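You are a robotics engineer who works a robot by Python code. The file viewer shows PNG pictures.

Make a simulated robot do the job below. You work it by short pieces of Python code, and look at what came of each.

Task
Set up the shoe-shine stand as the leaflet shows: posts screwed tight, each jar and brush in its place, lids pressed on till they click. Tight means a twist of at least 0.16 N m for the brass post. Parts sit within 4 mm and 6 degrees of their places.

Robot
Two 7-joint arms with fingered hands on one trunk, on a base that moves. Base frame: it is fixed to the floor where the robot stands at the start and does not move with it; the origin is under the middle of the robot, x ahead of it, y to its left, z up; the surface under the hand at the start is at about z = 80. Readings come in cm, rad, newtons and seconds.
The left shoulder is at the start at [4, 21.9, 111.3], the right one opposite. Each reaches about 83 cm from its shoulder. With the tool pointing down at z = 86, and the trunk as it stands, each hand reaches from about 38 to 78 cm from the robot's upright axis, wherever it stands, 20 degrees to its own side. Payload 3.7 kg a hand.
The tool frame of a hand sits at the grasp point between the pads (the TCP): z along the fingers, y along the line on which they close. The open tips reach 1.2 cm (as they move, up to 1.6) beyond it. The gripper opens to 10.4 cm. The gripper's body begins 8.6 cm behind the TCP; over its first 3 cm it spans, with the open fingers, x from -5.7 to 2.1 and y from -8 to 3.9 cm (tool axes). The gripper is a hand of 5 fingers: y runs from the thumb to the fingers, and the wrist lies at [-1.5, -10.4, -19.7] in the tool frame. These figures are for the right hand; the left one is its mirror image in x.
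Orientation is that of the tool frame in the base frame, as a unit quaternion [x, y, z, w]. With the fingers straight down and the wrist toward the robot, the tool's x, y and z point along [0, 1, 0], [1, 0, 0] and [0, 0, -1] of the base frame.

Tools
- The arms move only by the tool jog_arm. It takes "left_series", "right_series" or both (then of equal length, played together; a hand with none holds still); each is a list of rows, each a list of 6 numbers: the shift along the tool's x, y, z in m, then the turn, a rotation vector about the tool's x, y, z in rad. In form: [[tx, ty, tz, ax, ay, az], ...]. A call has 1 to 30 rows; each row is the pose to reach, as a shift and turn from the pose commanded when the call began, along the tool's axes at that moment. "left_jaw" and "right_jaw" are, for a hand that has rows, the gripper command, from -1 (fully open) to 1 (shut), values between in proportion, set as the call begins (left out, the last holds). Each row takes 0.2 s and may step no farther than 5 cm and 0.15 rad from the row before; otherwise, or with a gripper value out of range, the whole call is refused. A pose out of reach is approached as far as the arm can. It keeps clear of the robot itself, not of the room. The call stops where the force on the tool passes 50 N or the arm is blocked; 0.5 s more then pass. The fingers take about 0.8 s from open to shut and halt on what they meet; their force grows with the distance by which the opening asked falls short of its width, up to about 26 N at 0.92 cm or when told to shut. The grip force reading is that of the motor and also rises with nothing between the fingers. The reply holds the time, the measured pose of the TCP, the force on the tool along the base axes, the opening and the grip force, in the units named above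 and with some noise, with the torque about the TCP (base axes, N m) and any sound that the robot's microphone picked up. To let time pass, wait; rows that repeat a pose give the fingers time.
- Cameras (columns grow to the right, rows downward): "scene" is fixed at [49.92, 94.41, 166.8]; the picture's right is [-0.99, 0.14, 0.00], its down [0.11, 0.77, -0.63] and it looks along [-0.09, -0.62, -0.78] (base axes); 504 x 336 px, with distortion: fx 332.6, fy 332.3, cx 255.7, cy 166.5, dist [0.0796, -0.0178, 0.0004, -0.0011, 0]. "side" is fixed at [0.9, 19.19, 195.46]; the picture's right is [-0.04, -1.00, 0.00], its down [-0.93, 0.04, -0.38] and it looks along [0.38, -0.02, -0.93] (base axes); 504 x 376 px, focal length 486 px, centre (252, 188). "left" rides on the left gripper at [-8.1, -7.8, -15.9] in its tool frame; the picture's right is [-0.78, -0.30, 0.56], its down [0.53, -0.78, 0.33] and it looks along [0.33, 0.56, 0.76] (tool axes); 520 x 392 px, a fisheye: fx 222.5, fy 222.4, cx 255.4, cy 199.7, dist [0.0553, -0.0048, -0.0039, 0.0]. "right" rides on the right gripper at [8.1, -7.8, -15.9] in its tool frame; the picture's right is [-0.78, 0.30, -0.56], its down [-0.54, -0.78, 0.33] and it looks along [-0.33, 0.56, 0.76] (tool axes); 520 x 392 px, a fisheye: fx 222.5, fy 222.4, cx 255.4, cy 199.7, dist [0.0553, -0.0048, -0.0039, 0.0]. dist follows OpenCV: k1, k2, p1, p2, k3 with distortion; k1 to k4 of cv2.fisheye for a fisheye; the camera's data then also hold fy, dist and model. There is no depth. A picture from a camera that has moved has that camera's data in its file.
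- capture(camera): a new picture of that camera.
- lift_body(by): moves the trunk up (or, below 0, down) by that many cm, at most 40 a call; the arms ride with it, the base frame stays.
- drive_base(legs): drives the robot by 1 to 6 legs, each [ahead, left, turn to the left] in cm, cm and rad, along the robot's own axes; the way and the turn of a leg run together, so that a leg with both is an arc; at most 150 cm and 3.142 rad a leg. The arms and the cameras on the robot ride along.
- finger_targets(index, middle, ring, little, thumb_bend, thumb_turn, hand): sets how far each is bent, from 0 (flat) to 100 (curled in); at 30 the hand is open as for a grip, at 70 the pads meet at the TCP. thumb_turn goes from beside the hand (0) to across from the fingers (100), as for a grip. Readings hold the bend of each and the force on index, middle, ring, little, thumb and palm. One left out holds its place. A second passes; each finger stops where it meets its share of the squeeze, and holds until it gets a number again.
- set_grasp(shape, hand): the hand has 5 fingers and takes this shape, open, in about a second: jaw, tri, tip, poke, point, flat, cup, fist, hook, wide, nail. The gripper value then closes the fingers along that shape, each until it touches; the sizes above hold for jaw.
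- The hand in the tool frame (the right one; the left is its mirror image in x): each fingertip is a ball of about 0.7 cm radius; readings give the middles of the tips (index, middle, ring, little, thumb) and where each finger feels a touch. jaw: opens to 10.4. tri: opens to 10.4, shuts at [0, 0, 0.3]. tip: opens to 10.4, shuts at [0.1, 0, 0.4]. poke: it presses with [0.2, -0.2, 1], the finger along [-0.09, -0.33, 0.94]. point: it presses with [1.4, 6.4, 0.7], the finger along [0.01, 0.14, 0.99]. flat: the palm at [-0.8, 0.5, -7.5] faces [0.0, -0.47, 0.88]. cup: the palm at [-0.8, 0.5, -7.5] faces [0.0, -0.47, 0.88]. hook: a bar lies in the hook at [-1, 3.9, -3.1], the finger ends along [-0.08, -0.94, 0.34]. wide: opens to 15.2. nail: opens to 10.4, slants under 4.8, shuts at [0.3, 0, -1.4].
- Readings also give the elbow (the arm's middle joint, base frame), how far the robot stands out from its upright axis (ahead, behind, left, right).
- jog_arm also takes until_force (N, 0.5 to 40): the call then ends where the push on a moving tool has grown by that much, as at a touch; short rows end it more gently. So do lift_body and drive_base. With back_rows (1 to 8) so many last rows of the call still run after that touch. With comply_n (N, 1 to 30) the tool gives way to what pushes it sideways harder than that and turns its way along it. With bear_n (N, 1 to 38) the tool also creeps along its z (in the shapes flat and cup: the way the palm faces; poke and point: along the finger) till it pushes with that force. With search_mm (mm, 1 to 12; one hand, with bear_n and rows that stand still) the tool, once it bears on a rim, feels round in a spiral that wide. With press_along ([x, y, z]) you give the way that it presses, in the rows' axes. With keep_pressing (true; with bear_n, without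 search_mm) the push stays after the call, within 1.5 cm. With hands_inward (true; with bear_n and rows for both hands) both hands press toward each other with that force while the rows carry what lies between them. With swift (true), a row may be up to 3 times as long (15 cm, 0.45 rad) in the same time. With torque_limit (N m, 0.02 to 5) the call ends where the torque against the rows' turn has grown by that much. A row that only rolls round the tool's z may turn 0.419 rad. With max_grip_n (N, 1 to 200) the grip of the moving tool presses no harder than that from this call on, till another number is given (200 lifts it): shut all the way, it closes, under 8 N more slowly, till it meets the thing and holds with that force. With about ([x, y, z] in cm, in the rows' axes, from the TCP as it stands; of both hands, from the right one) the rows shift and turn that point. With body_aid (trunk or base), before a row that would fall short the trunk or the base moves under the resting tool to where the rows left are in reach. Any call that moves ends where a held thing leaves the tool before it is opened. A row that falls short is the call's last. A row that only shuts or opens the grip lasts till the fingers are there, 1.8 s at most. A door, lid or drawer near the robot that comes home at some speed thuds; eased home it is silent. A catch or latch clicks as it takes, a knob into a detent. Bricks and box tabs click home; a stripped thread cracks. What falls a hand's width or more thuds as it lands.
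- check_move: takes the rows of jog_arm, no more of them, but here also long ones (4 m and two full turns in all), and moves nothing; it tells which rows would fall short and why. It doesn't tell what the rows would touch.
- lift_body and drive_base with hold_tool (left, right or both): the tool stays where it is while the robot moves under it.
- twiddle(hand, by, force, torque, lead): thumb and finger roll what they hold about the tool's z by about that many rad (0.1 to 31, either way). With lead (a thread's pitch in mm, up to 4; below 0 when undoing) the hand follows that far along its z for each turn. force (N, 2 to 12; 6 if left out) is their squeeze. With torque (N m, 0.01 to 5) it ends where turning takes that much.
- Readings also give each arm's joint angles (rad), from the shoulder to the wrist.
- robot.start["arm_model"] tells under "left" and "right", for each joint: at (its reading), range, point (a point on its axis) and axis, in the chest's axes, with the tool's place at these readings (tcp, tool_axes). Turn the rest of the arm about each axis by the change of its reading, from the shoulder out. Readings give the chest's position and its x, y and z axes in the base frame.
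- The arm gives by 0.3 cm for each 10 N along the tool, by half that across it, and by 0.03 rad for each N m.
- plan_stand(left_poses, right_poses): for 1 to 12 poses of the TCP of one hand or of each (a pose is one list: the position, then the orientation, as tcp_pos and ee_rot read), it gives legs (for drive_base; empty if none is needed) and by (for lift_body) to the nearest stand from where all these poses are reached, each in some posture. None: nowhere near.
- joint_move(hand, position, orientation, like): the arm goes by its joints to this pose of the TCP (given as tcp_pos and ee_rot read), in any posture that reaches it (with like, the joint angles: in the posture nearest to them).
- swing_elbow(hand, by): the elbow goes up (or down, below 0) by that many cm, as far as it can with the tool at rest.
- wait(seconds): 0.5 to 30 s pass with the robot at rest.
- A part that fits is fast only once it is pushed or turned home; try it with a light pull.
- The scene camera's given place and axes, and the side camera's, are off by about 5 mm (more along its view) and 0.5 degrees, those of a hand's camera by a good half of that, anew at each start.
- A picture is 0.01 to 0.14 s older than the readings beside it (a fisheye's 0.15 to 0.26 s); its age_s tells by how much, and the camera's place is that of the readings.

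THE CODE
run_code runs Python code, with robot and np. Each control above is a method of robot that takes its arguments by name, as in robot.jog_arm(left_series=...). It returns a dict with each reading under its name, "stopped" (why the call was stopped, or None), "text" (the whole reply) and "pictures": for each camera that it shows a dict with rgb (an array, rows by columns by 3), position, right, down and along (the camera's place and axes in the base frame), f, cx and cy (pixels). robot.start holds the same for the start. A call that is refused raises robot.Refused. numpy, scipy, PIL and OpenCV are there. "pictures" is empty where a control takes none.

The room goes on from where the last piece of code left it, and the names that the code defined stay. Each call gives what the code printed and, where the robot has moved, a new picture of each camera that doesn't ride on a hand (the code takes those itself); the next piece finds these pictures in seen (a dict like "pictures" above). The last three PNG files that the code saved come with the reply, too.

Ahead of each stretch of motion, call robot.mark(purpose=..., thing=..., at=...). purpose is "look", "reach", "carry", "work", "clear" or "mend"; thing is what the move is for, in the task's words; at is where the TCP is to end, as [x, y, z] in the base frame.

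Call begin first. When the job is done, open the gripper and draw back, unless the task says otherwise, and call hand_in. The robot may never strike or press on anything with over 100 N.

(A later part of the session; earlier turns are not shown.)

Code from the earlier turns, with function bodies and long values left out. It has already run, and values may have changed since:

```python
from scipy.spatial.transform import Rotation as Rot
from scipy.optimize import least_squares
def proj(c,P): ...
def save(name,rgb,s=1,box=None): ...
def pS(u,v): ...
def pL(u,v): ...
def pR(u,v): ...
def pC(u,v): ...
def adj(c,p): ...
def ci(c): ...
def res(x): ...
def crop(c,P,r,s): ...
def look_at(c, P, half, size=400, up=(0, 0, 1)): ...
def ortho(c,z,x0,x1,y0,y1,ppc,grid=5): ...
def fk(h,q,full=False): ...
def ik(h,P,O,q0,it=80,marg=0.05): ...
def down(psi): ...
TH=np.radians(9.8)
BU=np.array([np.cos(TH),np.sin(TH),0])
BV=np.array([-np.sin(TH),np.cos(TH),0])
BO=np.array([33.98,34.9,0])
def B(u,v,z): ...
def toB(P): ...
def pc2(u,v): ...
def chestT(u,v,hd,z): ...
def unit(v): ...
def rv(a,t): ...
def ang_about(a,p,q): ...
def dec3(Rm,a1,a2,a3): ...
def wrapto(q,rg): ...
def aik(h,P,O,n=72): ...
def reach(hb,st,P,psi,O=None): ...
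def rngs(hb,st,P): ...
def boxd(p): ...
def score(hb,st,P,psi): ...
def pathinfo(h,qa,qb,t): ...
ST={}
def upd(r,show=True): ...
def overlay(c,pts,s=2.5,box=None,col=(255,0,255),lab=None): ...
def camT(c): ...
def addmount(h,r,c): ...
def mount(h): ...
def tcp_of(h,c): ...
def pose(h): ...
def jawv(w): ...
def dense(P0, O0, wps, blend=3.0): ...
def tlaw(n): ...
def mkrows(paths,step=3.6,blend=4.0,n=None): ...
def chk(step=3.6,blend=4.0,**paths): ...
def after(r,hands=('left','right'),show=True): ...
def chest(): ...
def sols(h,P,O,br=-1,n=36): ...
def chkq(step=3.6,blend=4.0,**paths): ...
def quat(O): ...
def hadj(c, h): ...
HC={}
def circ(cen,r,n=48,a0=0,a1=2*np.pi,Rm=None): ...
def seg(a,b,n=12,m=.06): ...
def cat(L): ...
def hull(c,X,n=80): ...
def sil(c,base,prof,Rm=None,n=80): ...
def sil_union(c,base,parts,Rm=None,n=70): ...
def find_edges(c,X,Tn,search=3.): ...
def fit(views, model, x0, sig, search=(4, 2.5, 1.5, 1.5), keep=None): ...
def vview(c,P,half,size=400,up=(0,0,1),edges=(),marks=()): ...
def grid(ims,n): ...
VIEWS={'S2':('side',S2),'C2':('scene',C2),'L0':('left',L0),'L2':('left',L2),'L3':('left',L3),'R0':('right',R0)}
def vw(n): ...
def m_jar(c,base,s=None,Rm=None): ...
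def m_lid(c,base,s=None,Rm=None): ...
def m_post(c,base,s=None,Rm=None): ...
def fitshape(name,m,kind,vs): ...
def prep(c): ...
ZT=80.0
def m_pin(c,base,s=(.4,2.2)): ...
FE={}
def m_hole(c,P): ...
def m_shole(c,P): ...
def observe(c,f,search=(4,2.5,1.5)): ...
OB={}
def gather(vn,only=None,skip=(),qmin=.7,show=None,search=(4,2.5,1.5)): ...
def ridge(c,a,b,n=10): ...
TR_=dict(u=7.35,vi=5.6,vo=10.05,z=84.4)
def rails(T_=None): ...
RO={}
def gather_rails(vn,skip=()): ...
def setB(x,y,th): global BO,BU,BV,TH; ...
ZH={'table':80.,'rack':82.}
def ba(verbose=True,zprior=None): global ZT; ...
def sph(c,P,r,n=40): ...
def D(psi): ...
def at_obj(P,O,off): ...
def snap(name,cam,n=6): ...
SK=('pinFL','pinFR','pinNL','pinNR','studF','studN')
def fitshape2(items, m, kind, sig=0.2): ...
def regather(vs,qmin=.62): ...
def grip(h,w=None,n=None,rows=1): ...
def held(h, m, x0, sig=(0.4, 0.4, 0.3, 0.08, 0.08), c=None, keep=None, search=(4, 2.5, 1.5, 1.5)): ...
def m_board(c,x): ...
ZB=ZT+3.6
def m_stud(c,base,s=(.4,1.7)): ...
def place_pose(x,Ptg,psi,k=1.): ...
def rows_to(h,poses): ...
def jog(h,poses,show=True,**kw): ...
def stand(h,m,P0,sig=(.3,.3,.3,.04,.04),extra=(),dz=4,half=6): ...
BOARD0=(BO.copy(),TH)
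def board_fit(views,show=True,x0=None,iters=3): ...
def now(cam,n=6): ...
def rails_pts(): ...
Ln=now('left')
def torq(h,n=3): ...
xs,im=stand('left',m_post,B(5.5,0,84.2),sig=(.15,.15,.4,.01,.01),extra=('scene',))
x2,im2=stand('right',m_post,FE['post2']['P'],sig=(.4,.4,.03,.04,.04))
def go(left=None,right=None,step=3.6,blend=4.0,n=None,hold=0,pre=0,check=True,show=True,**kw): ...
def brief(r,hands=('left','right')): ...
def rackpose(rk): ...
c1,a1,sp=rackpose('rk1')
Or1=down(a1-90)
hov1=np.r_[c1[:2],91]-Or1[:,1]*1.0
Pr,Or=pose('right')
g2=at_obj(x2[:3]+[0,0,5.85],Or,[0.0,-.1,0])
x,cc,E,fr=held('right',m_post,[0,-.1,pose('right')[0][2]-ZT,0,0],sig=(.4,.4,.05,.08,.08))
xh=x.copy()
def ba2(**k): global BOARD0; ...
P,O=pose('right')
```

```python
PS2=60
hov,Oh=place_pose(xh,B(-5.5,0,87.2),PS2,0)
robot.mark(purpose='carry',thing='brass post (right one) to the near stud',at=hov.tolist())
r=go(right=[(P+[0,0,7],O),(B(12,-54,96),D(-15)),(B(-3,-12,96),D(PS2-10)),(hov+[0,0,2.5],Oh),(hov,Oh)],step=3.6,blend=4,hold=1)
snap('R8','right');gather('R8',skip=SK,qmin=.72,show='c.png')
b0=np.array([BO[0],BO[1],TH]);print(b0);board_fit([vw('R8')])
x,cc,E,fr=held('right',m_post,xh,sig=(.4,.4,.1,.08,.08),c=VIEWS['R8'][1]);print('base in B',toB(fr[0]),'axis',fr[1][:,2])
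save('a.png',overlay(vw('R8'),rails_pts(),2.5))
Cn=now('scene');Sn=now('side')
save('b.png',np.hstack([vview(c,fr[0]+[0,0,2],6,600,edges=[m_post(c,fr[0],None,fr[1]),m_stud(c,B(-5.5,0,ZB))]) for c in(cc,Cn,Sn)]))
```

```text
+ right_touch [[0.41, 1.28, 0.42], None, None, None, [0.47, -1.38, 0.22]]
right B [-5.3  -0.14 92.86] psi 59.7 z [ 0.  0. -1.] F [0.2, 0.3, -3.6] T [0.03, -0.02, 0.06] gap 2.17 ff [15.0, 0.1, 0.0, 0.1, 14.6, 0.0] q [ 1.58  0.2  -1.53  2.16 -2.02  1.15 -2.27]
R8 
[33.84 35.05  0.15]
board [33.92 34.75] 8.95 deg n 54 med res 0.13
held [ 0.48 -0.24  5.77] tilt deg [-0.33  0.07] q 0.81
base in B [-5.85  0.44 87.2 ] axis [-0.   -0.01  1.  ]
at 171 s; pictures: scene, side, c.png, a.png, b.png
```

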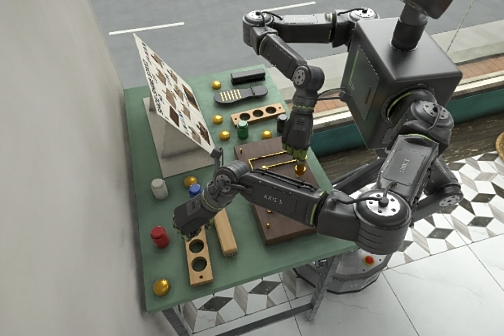

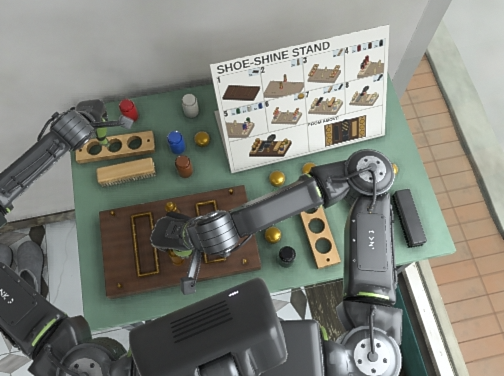

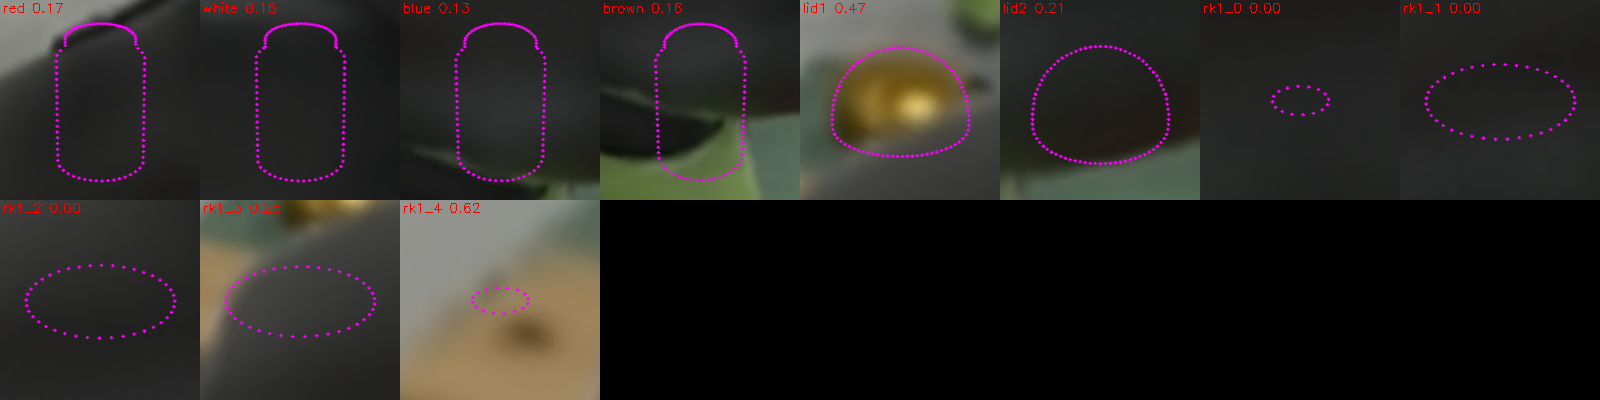

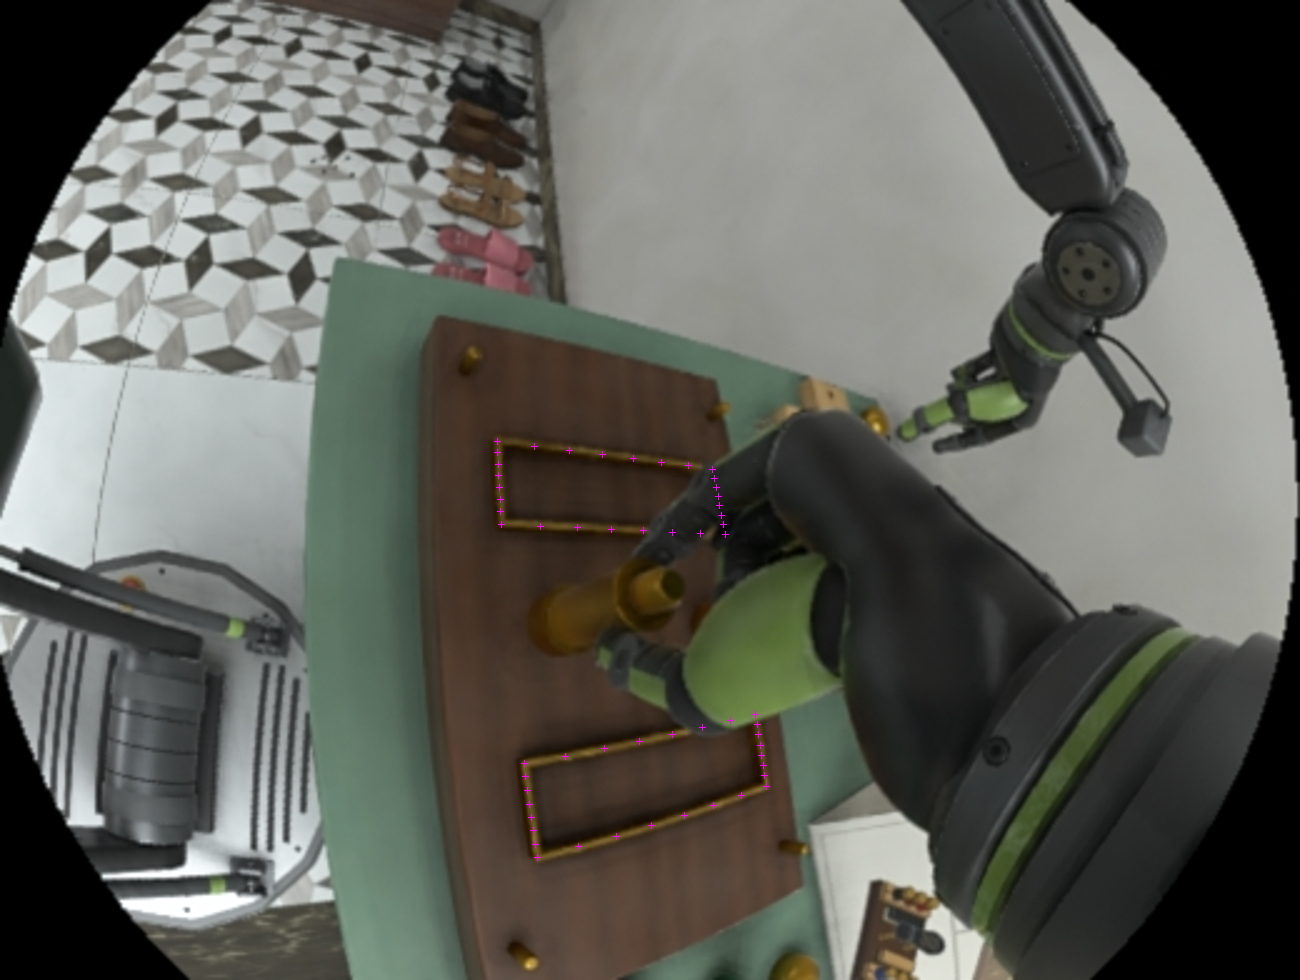

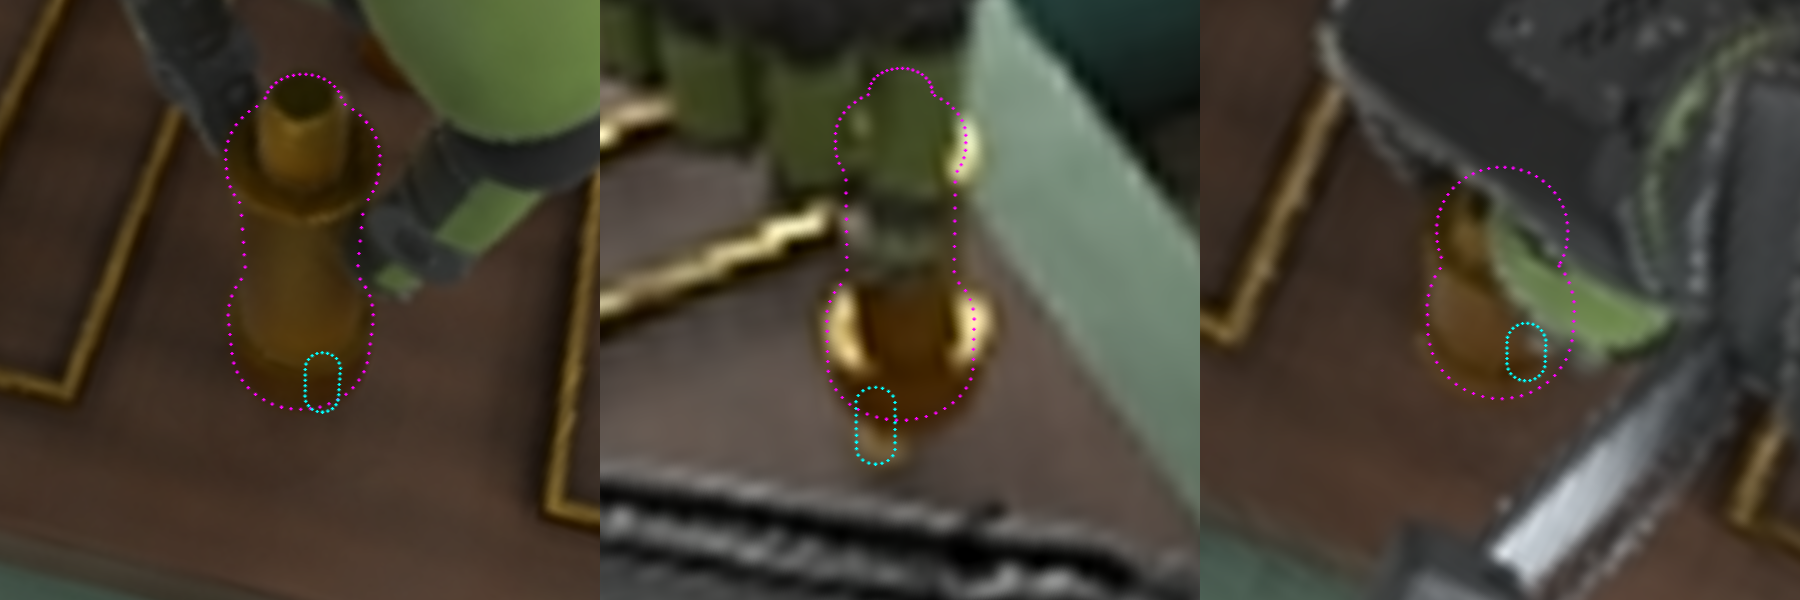

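```python
EP=[np.array([BOARD0[0][0],BOARD0[0][1],BOARD0[1]]),np.array([33.86,34.98,np.radians(8.76)])];VE={v:0 for v in RO}
def ba(verbose=True,zprior=None):
    global ZT,ZB
    fn=[n for n in FE if not n.startswith(('pin','stud')) and sum(1 for k in OB if k[1]==n)>=1];cn=['side','scene','left','right'];vn=[v for v in VIEWS if RO.get(v) or any(k[0]==v for k in OB)]
    x0=np.r_[np.concatenate([HC[k] for k in cn]),ZH['table'],ZH['rack'],TR_['u'],TR_['vi'],TR_['vo'],TR_['z'],np.concatenate(EP),np.concatenate([FE[n]['P'][:2] for n in fn]),np.zeros(6*len(vn))]
    i1=30+3*len(EP);i0=i1+2*len(fn)
    OV={v:[(fn.index(n),uv) for (v_,n),uv in OB.items() if v_==v and n in fn] for v in vn}
    dz=np.array([FE[n]['dz'] for n in fn]);isr=np.array([n.startswith('rk') for n in fn])
    RA={v:[np.array([o_[k] for o_ in RO[v]]) for k in range(4)] for v in vn if RO.get(v)}
    def rr(x,det=False):
        r=[];info=[]
        P=np.c_[x[i1:i0].reshape(-1,2),np.where(isr,x[25],x[24])+dz];Lr=np.array(rails(dict(u=x[26],vi=x[27],vo=x[28])))
        for j,v in enumerate(vn):
            k,c=VIEWS[v];e=x[i0+6*j:i0+6*j+6];HC[k]=x[6*cn.index(k):][:6]+e;c=hadj(c,k);a=np.zeros(0);b=np.zeros(0)
            if OV[v]: a=(proj(c,P[[o_[0] for o_ in OV[v]]])-np.array([o_[1] for o_ in OV[v]])).ravel();r.append(a/.25)
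            if v in RA:
                I,f,uv,nn=RA[v];f=f[:,None];q=Lr[I,0]*(1-f)+Lr[I,1]*f;bx,by,bt=x[30+3*VE[v]:][:3];cs_,sn=np.cos(bt),np.sin(bt)
                X=np.c_[bx+cs_*q[:,0]-sn*q[:,1],by+sn*q[:,0]+cs_*q[:,1],np.full(len(q),x[29])]
                b=((proj(c,X)-uv)*nn).sum(1);r.append(b/.6)
            r.append(e/np.array([.04]*3+[.001]*3)*(1 if k in('left','right') else 10));info.append((v,a,b,e))
        for i,s in enumerate([1,1,.55,.55]): r+=[x[6*i:6*i+3]/(.5*s),x[6*i+3:6*i+6]/(.0087*s)]
        if zprior: r.append([(x[24]-zprior[0])/zprior[1]])
        return info if det else np.concatenate(r)
    o=least_squares(rr,x0,loss='soft_l1',x_scale='jac',max_nfev=15);x=o.x;info=rr(x,True)
    for i,k in enumerate(cn): HC[k]=x[6*i:6*i+6].copy()
    ZH['table'],ZH['rack']=x[24:26];ZT=x[24];ZB=ZT+3.7;TR_.update(u=x[26],vi=x[27],vo=x[28],z=x[29])
    for i in range(len(EP)): EP[i]=x[30+3*i:33+3*i].copy()
    setB(*EP[-1])
    for j,n in enumerate(fn): FE[n]['P']=np.r_[x[i1+2*j:i1+2*j+2],x[25] if isr[j] else x[24]]
    if verbose:
        sd=np.sqrt(np.diag(np.linalg.pinv(o.jac.T@o.jac)))
        for i,k in enumerate(cn): print(k,HC[k]*[1,1,1,57.3,57.3,57.3],'sd',sd[6*i:6*i+6]*[1,1,1,57.3,57.3,57.3])
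        print('ZT %.2f rack %.2f'%tuple(x[24:26]),'board',BO,'%.2f'%np.degrees(TH),{k:round(float(v),2) for k,v in TR_.items()},'sd z',sd[24])
        print('; '.join('%s %.2f/%.2f'%(v,np.sqrt(np.mean(a**2)) if len(a) else 0,np.median(np.abs(b)) if len(b) else 0) for v,a,b,e in info))
gather_rails('R8');VE['R8']=1
setB(*EP[1]);snap('S8','side',8);snap('C8','scene',8)
for v in('S8','C8'): gather_rails(v);VE[v]=1
VIEWS['L6b']=('left',prep({k:v for k,v in Ln.items()}))  # placeholder, removed below
del VIEWS['L6b']
ba()
z0=86.25-ZT
board_fit([vw('R8')])
x,cc,E,fr=held('right',m_post,np.r_[xh[:2],z0,0,0],sig=(.5,.5,.05,.08,.08),c=VIEWS['R8'][1]);print('base in B',toB(fr[0]),'axis',fr[1][:,2])
save('b.png',np.hstack([vview(c,fr[0]+[0,0,2],6,600,edges=[m_post(c,fr[0],None,fr[1]),m_stud(c,B(-5.5,0,ZB))]) for c in(cc,vw('C8'),vw('S8'))]))
```

```text
side [ 0.58  0.28  0.35  0.04 -0.09 -0.05] sd [0.27 0.34 0.28 0.16 0.12 0.07]
scene [ 0.28  0.15  0.15 -0.1  -0.11 -0.05] sd [0.26 0.26 0.25 0.11 0.13 0.09]
left [ 0.17  0.34 -0.83 -0.12 -0.37  0.11] sd [0.17 0.12 0.23 0.07 0.07 0.07]
right [-0.23 -0.17 -0.44 -0.27 -0.28 -0.05] sd [0.18 0.13 0.23 0.14 0.15 0.1 ]
ZT 80.45 rack 82.31 board [33.92 34.9   0.  ] 8.96 {'u': 7.29, 'vi': 5.59, 'vo': 9.98, 'z': 85.08} sd z 0.30022491942005486
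S2 0.11/0.06; C2 0.12/0.08; L0 0.14/0.07; L2 0.10/0.05; L3 0.16/0.08; R0 0.13/0.04; L4 0.10/0.14; R4 0.12/0.00; L5 0.23/0.05; L7 0.05/0.00; R8 0.00/0.07; S8 0.00/0.06; C8 0.00/0.10
board [33.93 34.89] 8.97 deg n 54 med res 0.07
held [ 0.48 -0.1   5.81] tilt deg [-0.31  0.12] q 0.82
base in B [-5.82  0.43 87.17] axis [-0.   -0.01  1.  ]
at 171 s; pictures: b.png
```

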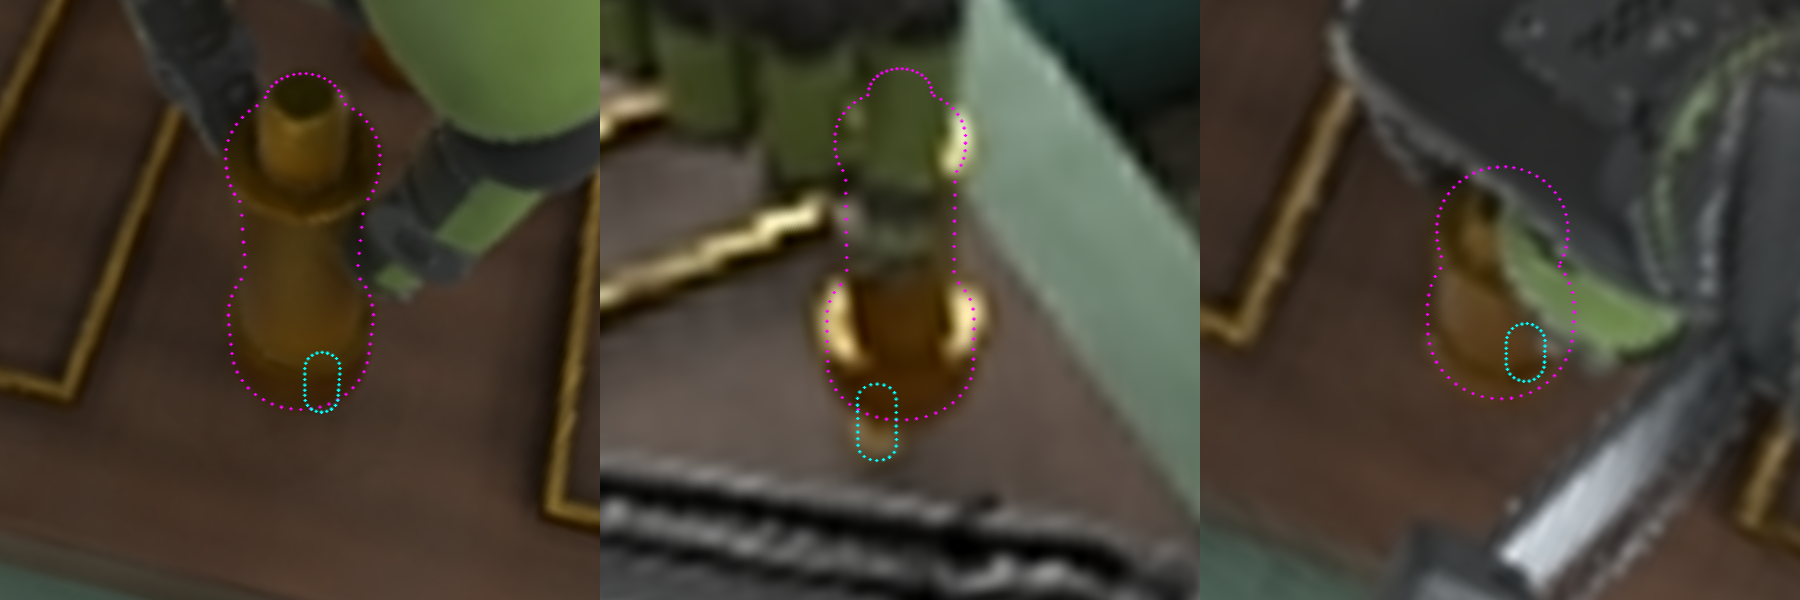

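```python
xh=x.copy();P,O=pose('right');d=B(-5.5,0,0)-fr[0];d[2]=0
robot.mark(purpose='carry',thing='brass post onto the near stud',at=(P+d-[0,0,2.2]).tolist())
r=jog('right',[(P+d*.6-[0,0,.2],O),(P+d-[0,0,.5],O)]+[(P+d-[0,0,.6],O)]*9,bear_n=4)
x,cc,E,fr=held('right',m_post,xh,sig=(.3,.3,.15,.06,.06));print('base in B',toB(fr[0]),'axis',fr[1][:,2])
Cn=now('scene')
save('a.png',np.hstack([vview(c,fr[0]+[0,0,2],6,700,edges=[m_post(c,fr[0],None,fr[1]),m_stud(c,B(-5.5,0,ZB))]) for c in(cc,Cn)]))
```

```text
+ right_mean force [0.2, 0.0, 0.92]
 + right_touch [[0.43, 1.16, 0.38], None, None, None, [0.44, -1.46, 0.15]]
right B [-5.   -0.26 91.53] psi 59.6 z [ 0.  0. -1.] F [0.8, 0.2, 1.4] T [0.02, 0.0, 0.04] gap 2.11 ff [15.1, 0.1, 0.1, 0.0, 14.2, 0.0] q [ 1.55  0.21 -1.56  2.17 -2.06  1.13 -2.28]
held [ 0.36 -0.02  5.79] tilt deg [-1.36 -0.22] q 0.77
base in B [-5.22 -0.05 85.85] axis [-0.01 -0.02  1.  ]
at 174 s; pictures: scene, side, a.png
```

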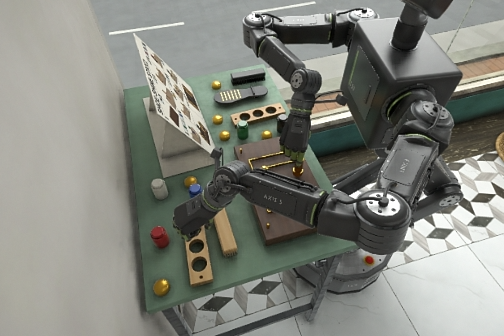

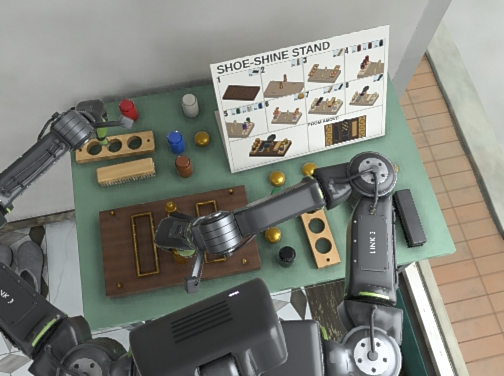

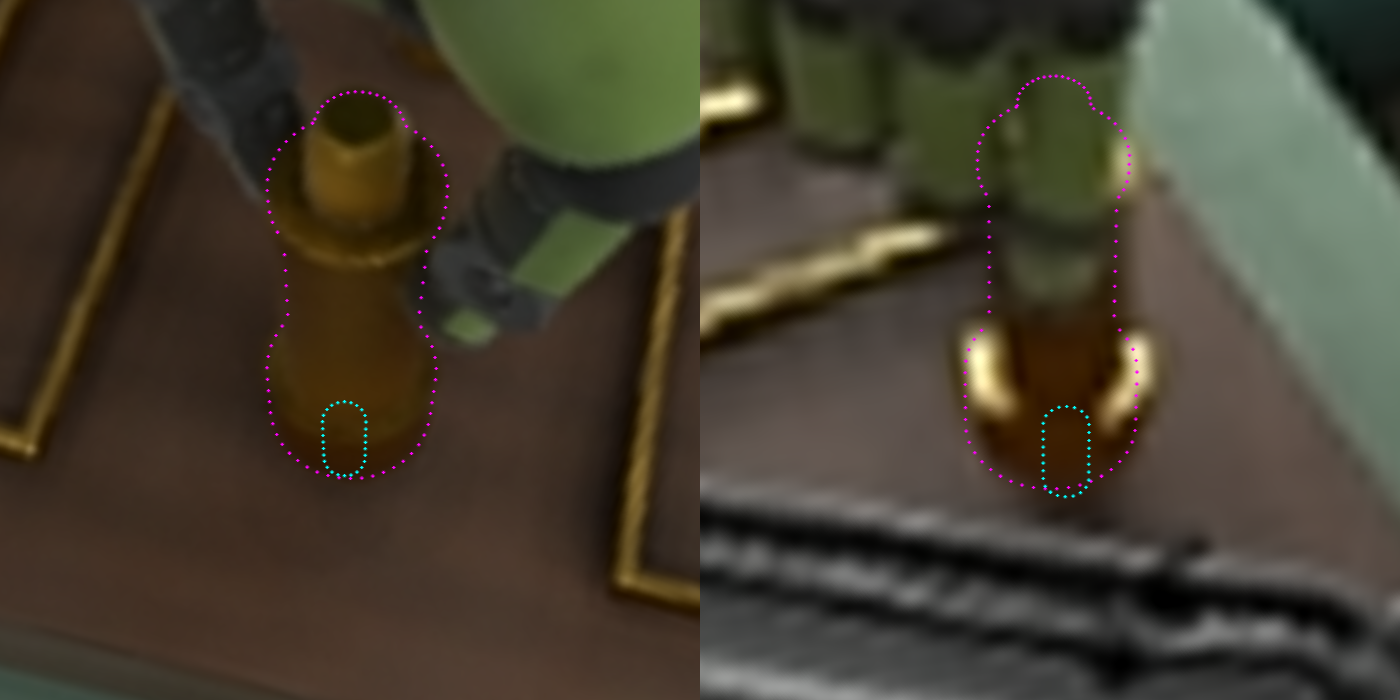

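```python
xh=x.copy();P,O=pose('right');d=B(-5.48,0,0)-fr[0];d[2]=0
robot.mark(purpose='work',thing='brass post onto the near stud',at=(P+d-[0,0,.9]).tolist())
r=jog('right',[(P+d*.7+[0,0,.2],O),(P+d+[0,0,.2],O)]+[(P+d,O)]*7,bear_n=3)
x,cc,E,fr=held('right',m_post,xh,sig=(.3,.3,.15,.06,.06));print('base in B',toB(fr[0]),'axis',fr[1][:,2])
Cn=now('scene')
save('a.png',np.hstack([vview(c,fr[0]+[0,0,2],6,700,edges=[m_post(c,fr[0],None,fr[1]),m_stud(c,B(-5.5,0,ZB))]) for c in(cc,Cn)]))
```

```text
+ right_mean force [0.22, -0.09, 0.76]
 + right_touch [[0.39, 1.25, 0.38], None, None, None, [0.48, -1.39, 0.26]]
right B [-5.21 -0.29 91.58] psi 59.6 z [ 0.  0. -1.] F [0.3, -0.1, 0.5] T [-0.01, -0.03, 0.03] gap 2.15 ff [15.7, 0.0, 0.0, 0.0, 15.1, 0.0] q [ 1.55  0.21 -1.56  2.17 -2.06  1.14 -2.27]
held [ 0.2  -0.07  5.74] tilt deg [-0.65 -2.48] q 0.80
base in B [-5.34 -0.04 85.8 ] axis [-0.05  0.    1.  ]
at 176 s; pictures: scene, side, a.png
```

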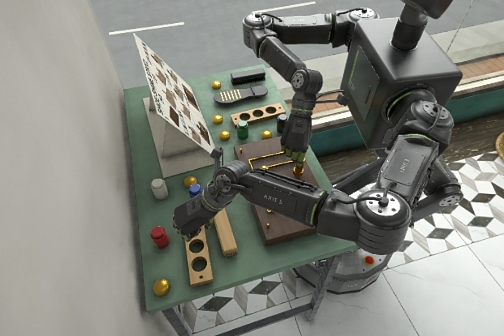

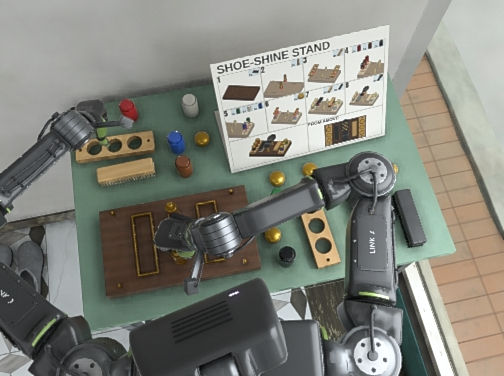

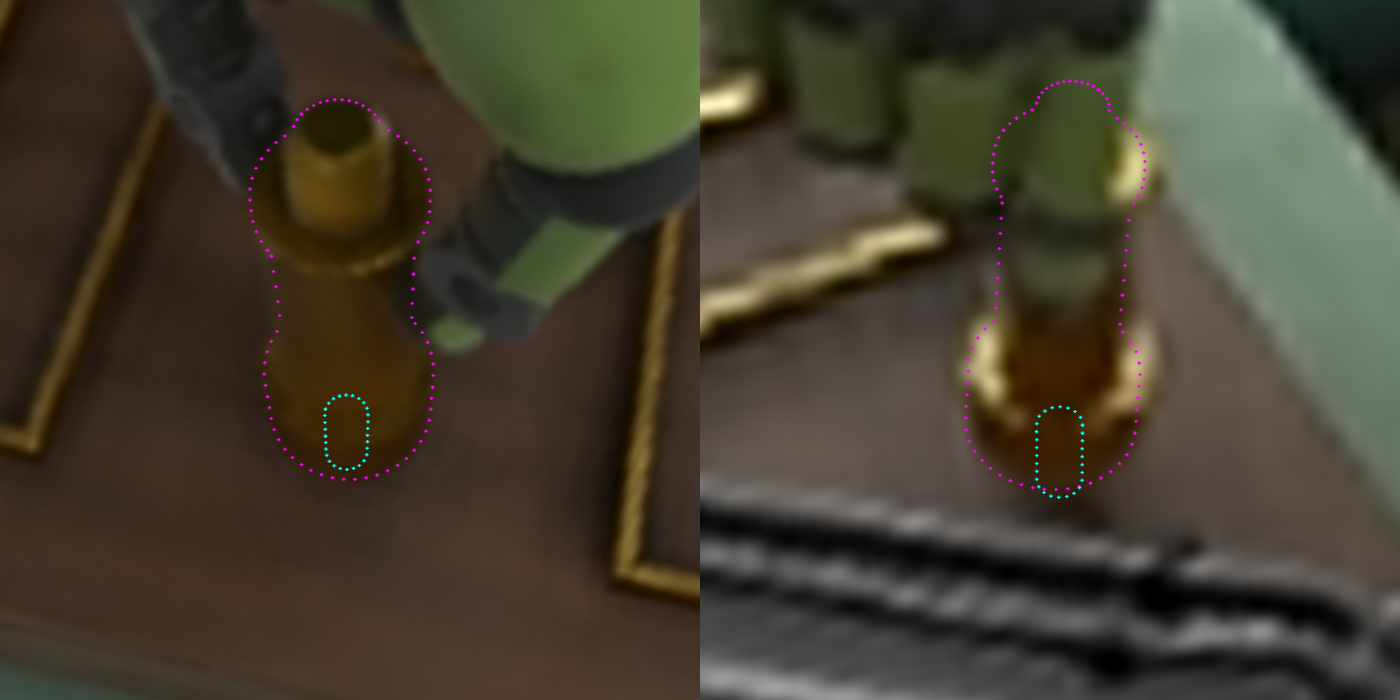

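```python
xh=x.copy()
Pt,Ot=place_pose(xh,B(-5.5,0,86.2),PS2);P,O=pose('right')
robot.mark(purpose='mend',thing='brass post: line it up on the near stud',at=Pt.tolist())
r=jog('right',[(P+[0,0,.45],O),(Pt,Ot),(Pt,Ot)])
board_fit([now('right')])
x,cc,E,fr=held('right',m_post,xh,sig=(.3,.3,.03,.06,.06));print('base in B',toB(fr[0]),'axis',fr[1][:,2])
Cn=now('scene')
save('a.png',np.hstack([vview(c,fr[0]+[0,0,2],6,700,edges=[m_post(c,fr[0],None,fr[1]),m_stud(c,B(-5.5,0,ZB))]) for c in(cc,Cn)]))
```

```text
+ right_touch [[0.4, 1.2, 0.42], None, None, None, [0.37, -1.37, 0.25]]
right B [-5.15 -0.17 91.94] psi 60.1 z [-0.04  0.   -1.  ] F [-0.2, 0.0, -2.9] T [-0.03, -0.01, -0.01] gap 2.15 ff [15.1, 0.0, 0.1, 0.0, 14.7, 0.1] q [ 1.55  0.22 -1.54  2.15 -1.99  1.11 -2.32]
board [34.01 35.05] 8.98 deg n 52 med res 0.38
held [ 0.46 -0.09  5.75] tilt deg [-0.6  -0.27] q 0.80
base in B [-5.85 -0.13 86.12] axis [ 0.04 -0.01  1.  ]
at 176 s; pictures: scene, side, a.png
```

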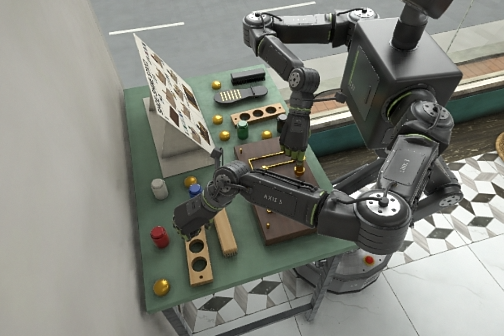

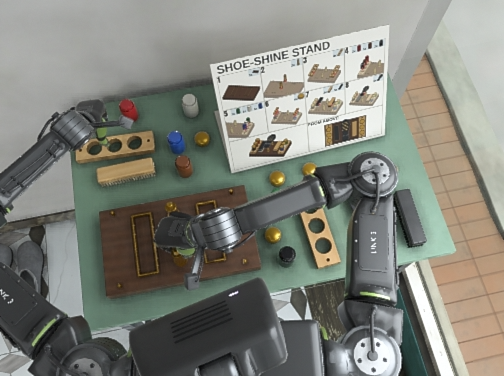

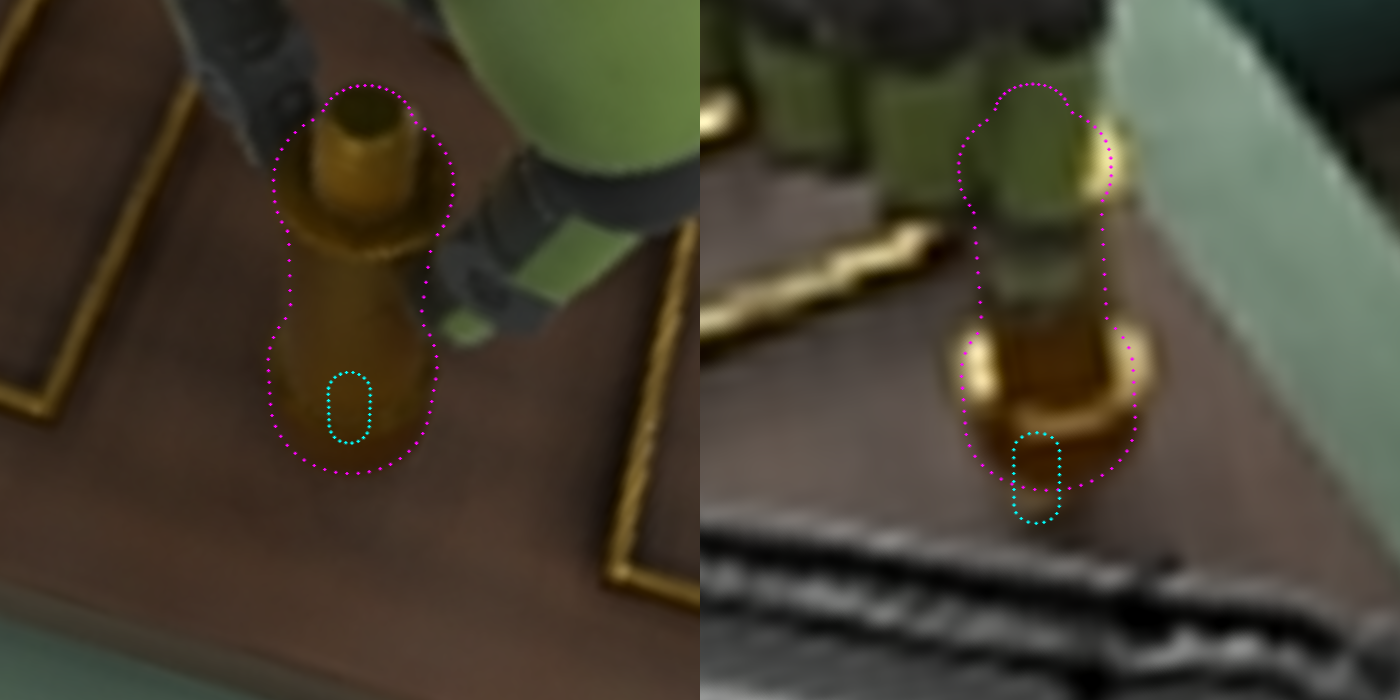

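```python
setB(*EP[1]);xh=np.array([.47,-.1,5.77,0,0])
Pt,Ot=place_pose(xh,B(-5.5,0,86.15),PS2)
robot.mark(purpose='mend',thing='brass post: line it up on the near stud',at=Pt.tolist())
r=jog('right',[(Pt,Ot)]*4)
print(pose('right')[0]-Pt)
board_fit([now('right')])
x,cc,E,fr=held('right',m_post,xh,sig=(.3,.3,.03,.06,.06));print('base in B',toB(fr[0]),'axis',fr[1][:,2])
Cn=now('scene')
save('a.png',np.hstack([vview(c,fr[0]+[0,0,2],6,700,edges=[m_post(c,fr[0],None,fr[1]),m_stud(c,B(-5.5,0,ZB))]) for c in(cc,Cn)]))
```

```text
+ right_mean force [-0.36, -0.04, -2.94]
 + right_touch [[0.35, 1.23, 0.38], None, None, None, [0.41, -1.4, 0.15]]
right B [-5.16 -0.19 91.94] psi 60.0 z [ 0. -0. -1.] F [0.0, 0.3, -3.0] T [0.02, -0.01, -0.01] gap 2.15 ff [15.1, 0.0, 0.0, 0.1, 14.6, 0.0] q [ 1.57  0.21 -1.55  2.16 -2.04  1.14 -2.29]
[-0.03 -0.08  0.12]
board [34.05 34.84] 8.90 deg n 52 med res 0.08
held [ 0.46 -0.09  5.77] tilt deg [-0.42 -0.09] q 0.80
base in B [-5.64 -0.02 86.27] axis [-0. -0.  1.]
at 177 s; pictures: scene, side, a.png
```

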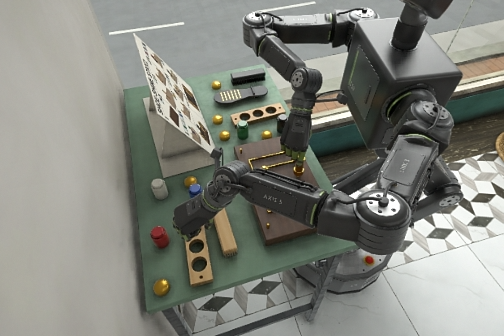

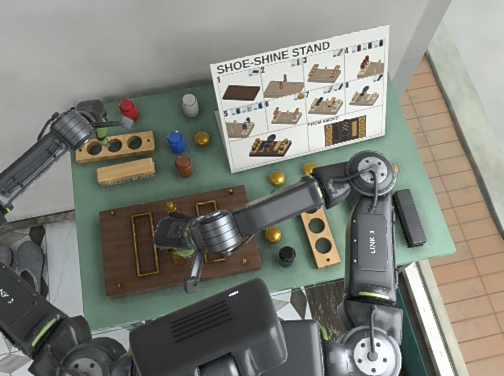

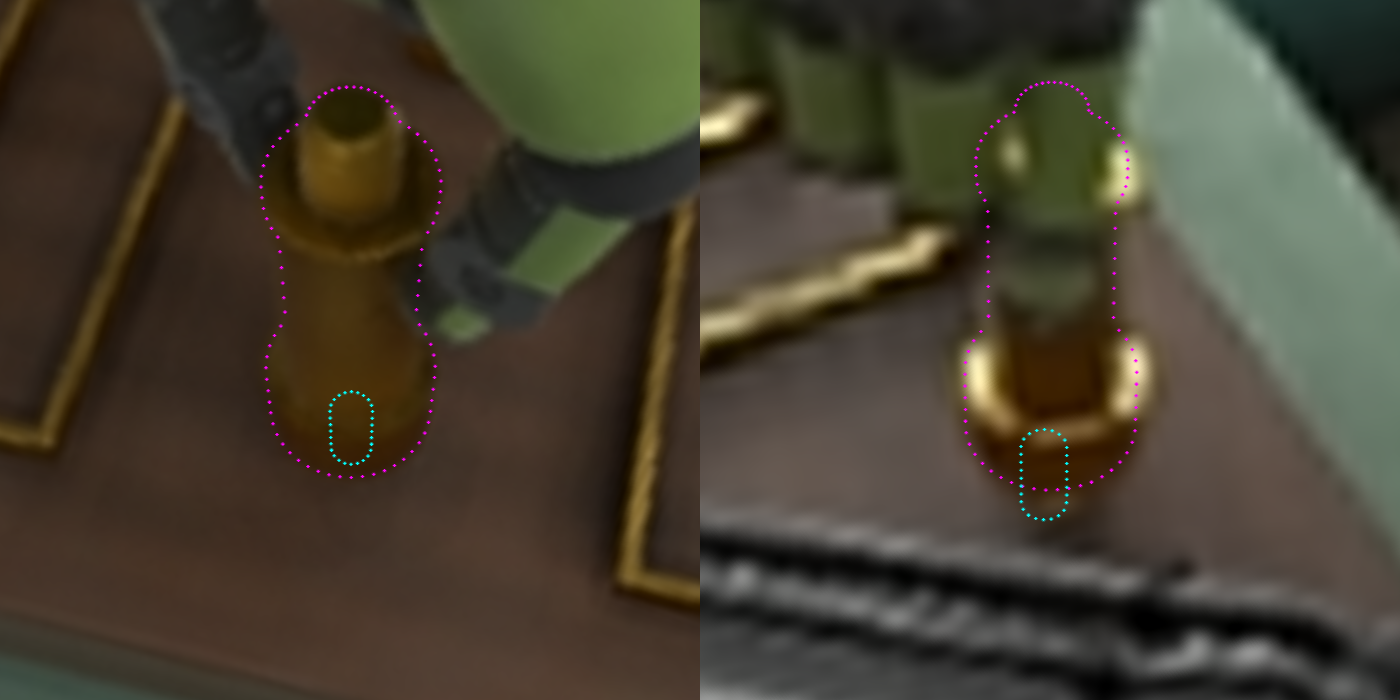

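```python
xh=x.copy();P,O=pose('right');d=0.15*BU+0.02*BV
robot.mark(purpose='work',thing='brass post onto the near stud',at=(P+d-[0,0,1.3]).tolist())
r=jog('right',[(P+d,O)]*9,bear_n=4)
board_fit([now('right')])
x,cc,E,fr=held('right',m_post,xh,sig=(.3,.3,.1,.06,.06));print('base in B',toB(fr[0]),'axis',fr[1][:,2])
Cn=now('scene')
save('a.png',np.hstack([vview(c,fr[0]+[0,0,2],6,700,edges=[m_post(c,fr[0],None,fr[1]),m_stud(c,B(-5.5,0,ZB))]) for c in(cc,Cn)]))
```

```text
+ right_mean force [0.39, -0.06, -2.57]
 + right_touch [[0.43, 1.2, 0.41], None, None, None, [0.44, -1.23, 0.1]]
right B [-5.07 -0.05 90.73] psi 60.0 z [ 0.  0. -1.] F [0.8, 0.7, 1.0] T [-0.01, -0.03, -0.02] gap 2.15 ff [16.5, 0.0, 0.0, 0.0, 14.7, 0.0] q [ 1.54  0.21 -1.58  2.16 -2.08  1.12 -2.29]
board [34.17 35.04] 9.06 deg n 52 med res 0.13
held [ 0.48 -0.09  5.78] tilt deg [-0.26  0.49] q 0.80
base in B [-5.53  0.01 85.01] axis [ 0.01 -0.01  1.  ]
at 179 s; pictures: scene, side, a.png
```

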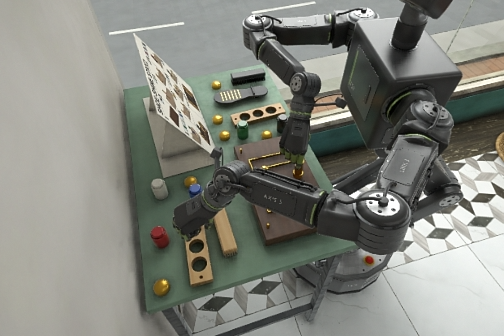

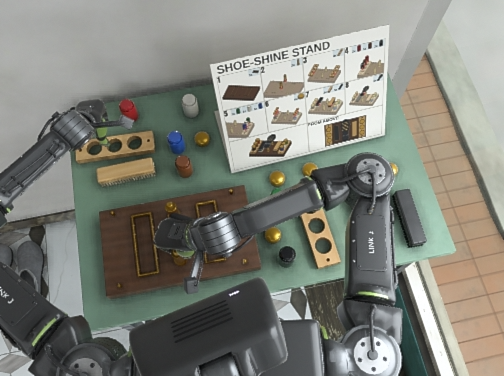

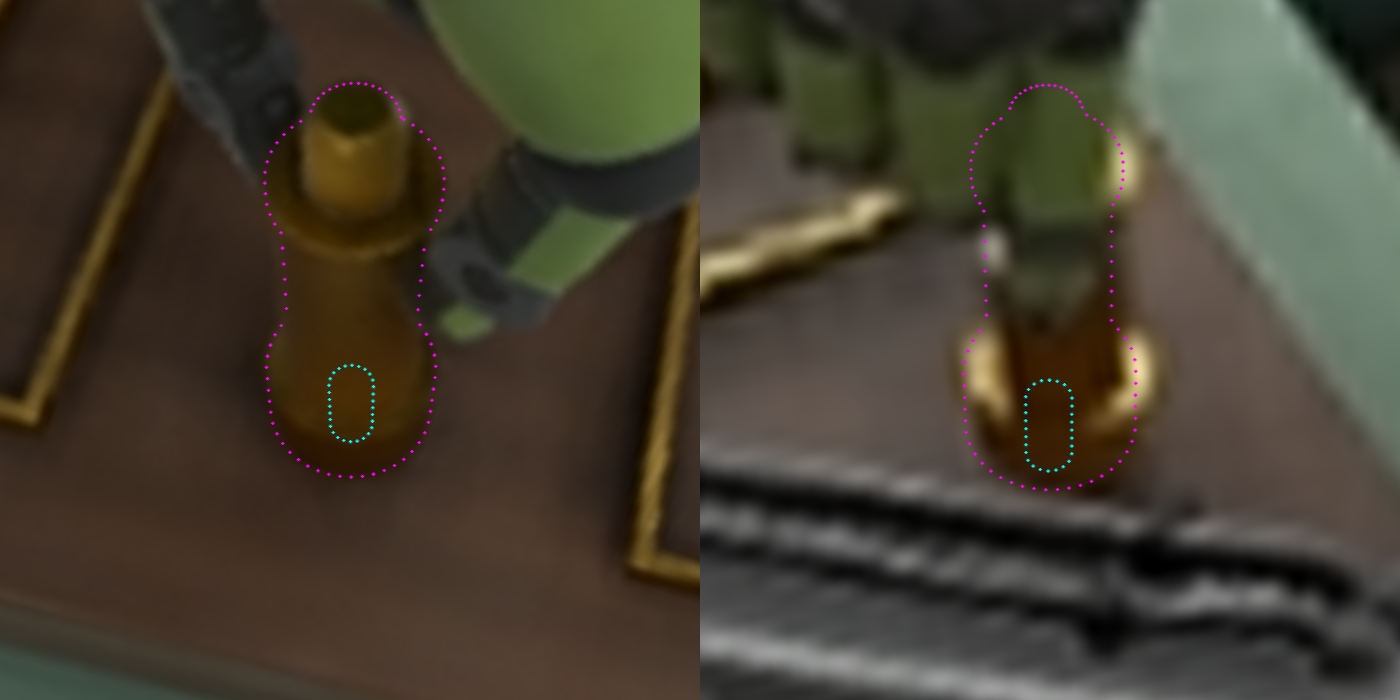

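```python
def pose(h):
    P,O=tcp_of(h,robot.capture(camera=h)['pictures'][h]);P2=np.array(ST[h+'_tcp_pos']);O2=Rot.from_quat(ST[h+'_ee_rot']).as_matrix()
    return (P+P2)/2,Rot.from_matrix([O,O2]).mean().as_matrix()
P,O=pose('right');Pt=P+O@np.array([.42,0,-.12])
robot.mark(purpose='work',thing='brass post: screw it tight',at=Pt.tolist())
r=jog('right',[(P,O),(Pt,O),(Pt,O)],right_jaw=jawv(3.0))
xs,im=stand('right',m_post,B(-5.5,0,84.9),sig=(.3,.3,.15,.02,.02))
r=robot.twiddle(hand='right',by=15.5,force=8,torque=0.06,lead=1.6);after(r,('right',))
xs,im=stand('right',m_post,B(-5.5,0,84.6),sig=(.3,.3,.3,.02,.02),extra=('scene',));save('a.png',im)
```

```text
right B [-5.51  0.08 90.57] psi 60.0 z [-0. -0. -1.] F [-0.1, -0.1, 0.5] T [0.02, -0.02, 0.0] gap 3.1 ff [0.0, 0.0, 0.0, 0.1, 0.0, 0.0] q [ 1.54  0.2  -1.58  2.16 -2.08  1.13 -2.27]
stands at B [-5.64  0.02 84.89] tilt [0.14 0.43] q 0.81 in tool [ 0.04 -0.04  5.68]
 + right_mean force [0.9, 0.34, 0.09]
 + fingers rolled 15.533
 + strokes 21
right B [-5.63 -0.05 90.25] psi 59.9 z [-0. -0. -1.] F [0.0, 0.1, -0.8] T [-0.01, 0.01, 0.02] gap 2.9 ff [0.0, 0.0, 0.0, 0.1, 0.1, 0.1] q [ 1.53  0.2  -1.59  2.16 -2.1   1.12 -2.27]
stands at B [-5.66  0.04 84.75] tilt [ 0.33 -0.39] q 0.64 in tool [0.09 0.01 5.49]
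at 225 s; pictures: scene, side, a.png
```

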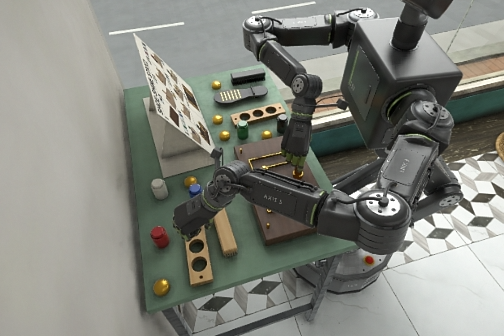

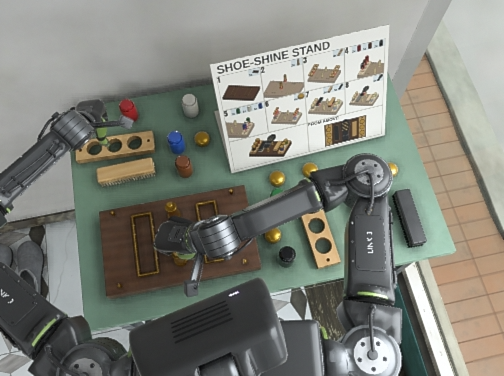

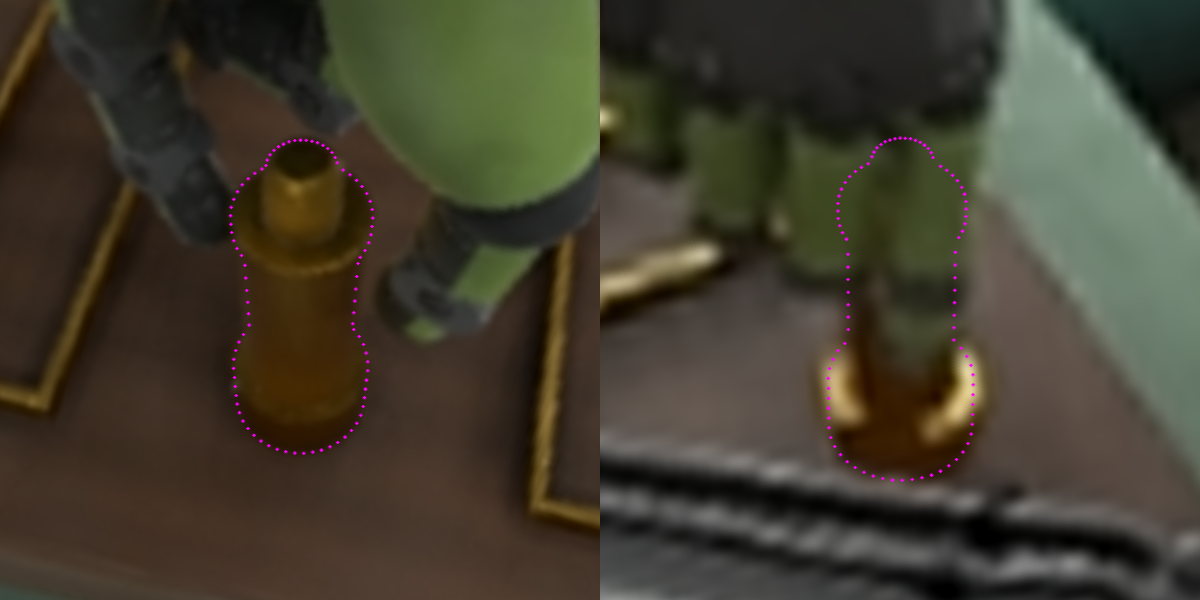

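```python
def post_z(h,u,c=None,z0=84.6):
    c=now(h) if c is None else c;board_fit([c])
    mod=lambda c,x:m_post(c,B(u+x[0],x[1],x[2]))
    x,q=fit([c],mod,[0,0,z0],[.03,.03,.6],keep=lambda c,X:X[:,2]>86.5);print('post z',x,q);return vview(c,B(u,0,x[2]+4),6,600,edges=[mod(c,x)])
ims=[post_z('right',-5.5)]
ims.append(post_z('left',5.5,c=Ln,z0=84.3))
save('a.png',np.hstack(ims))
```

```text
board [34.12 35.08] 8.98 deg n 48 med res 0.06
post z [ 0.   -0.01 84.55] 0.7272727272727273
board [33.87 35.08] 8.79 deg n 68 med res 0.24
post z [-0.    0.02 84.31] 0.7592592592592593
at 225 s; pictures: a.png
```

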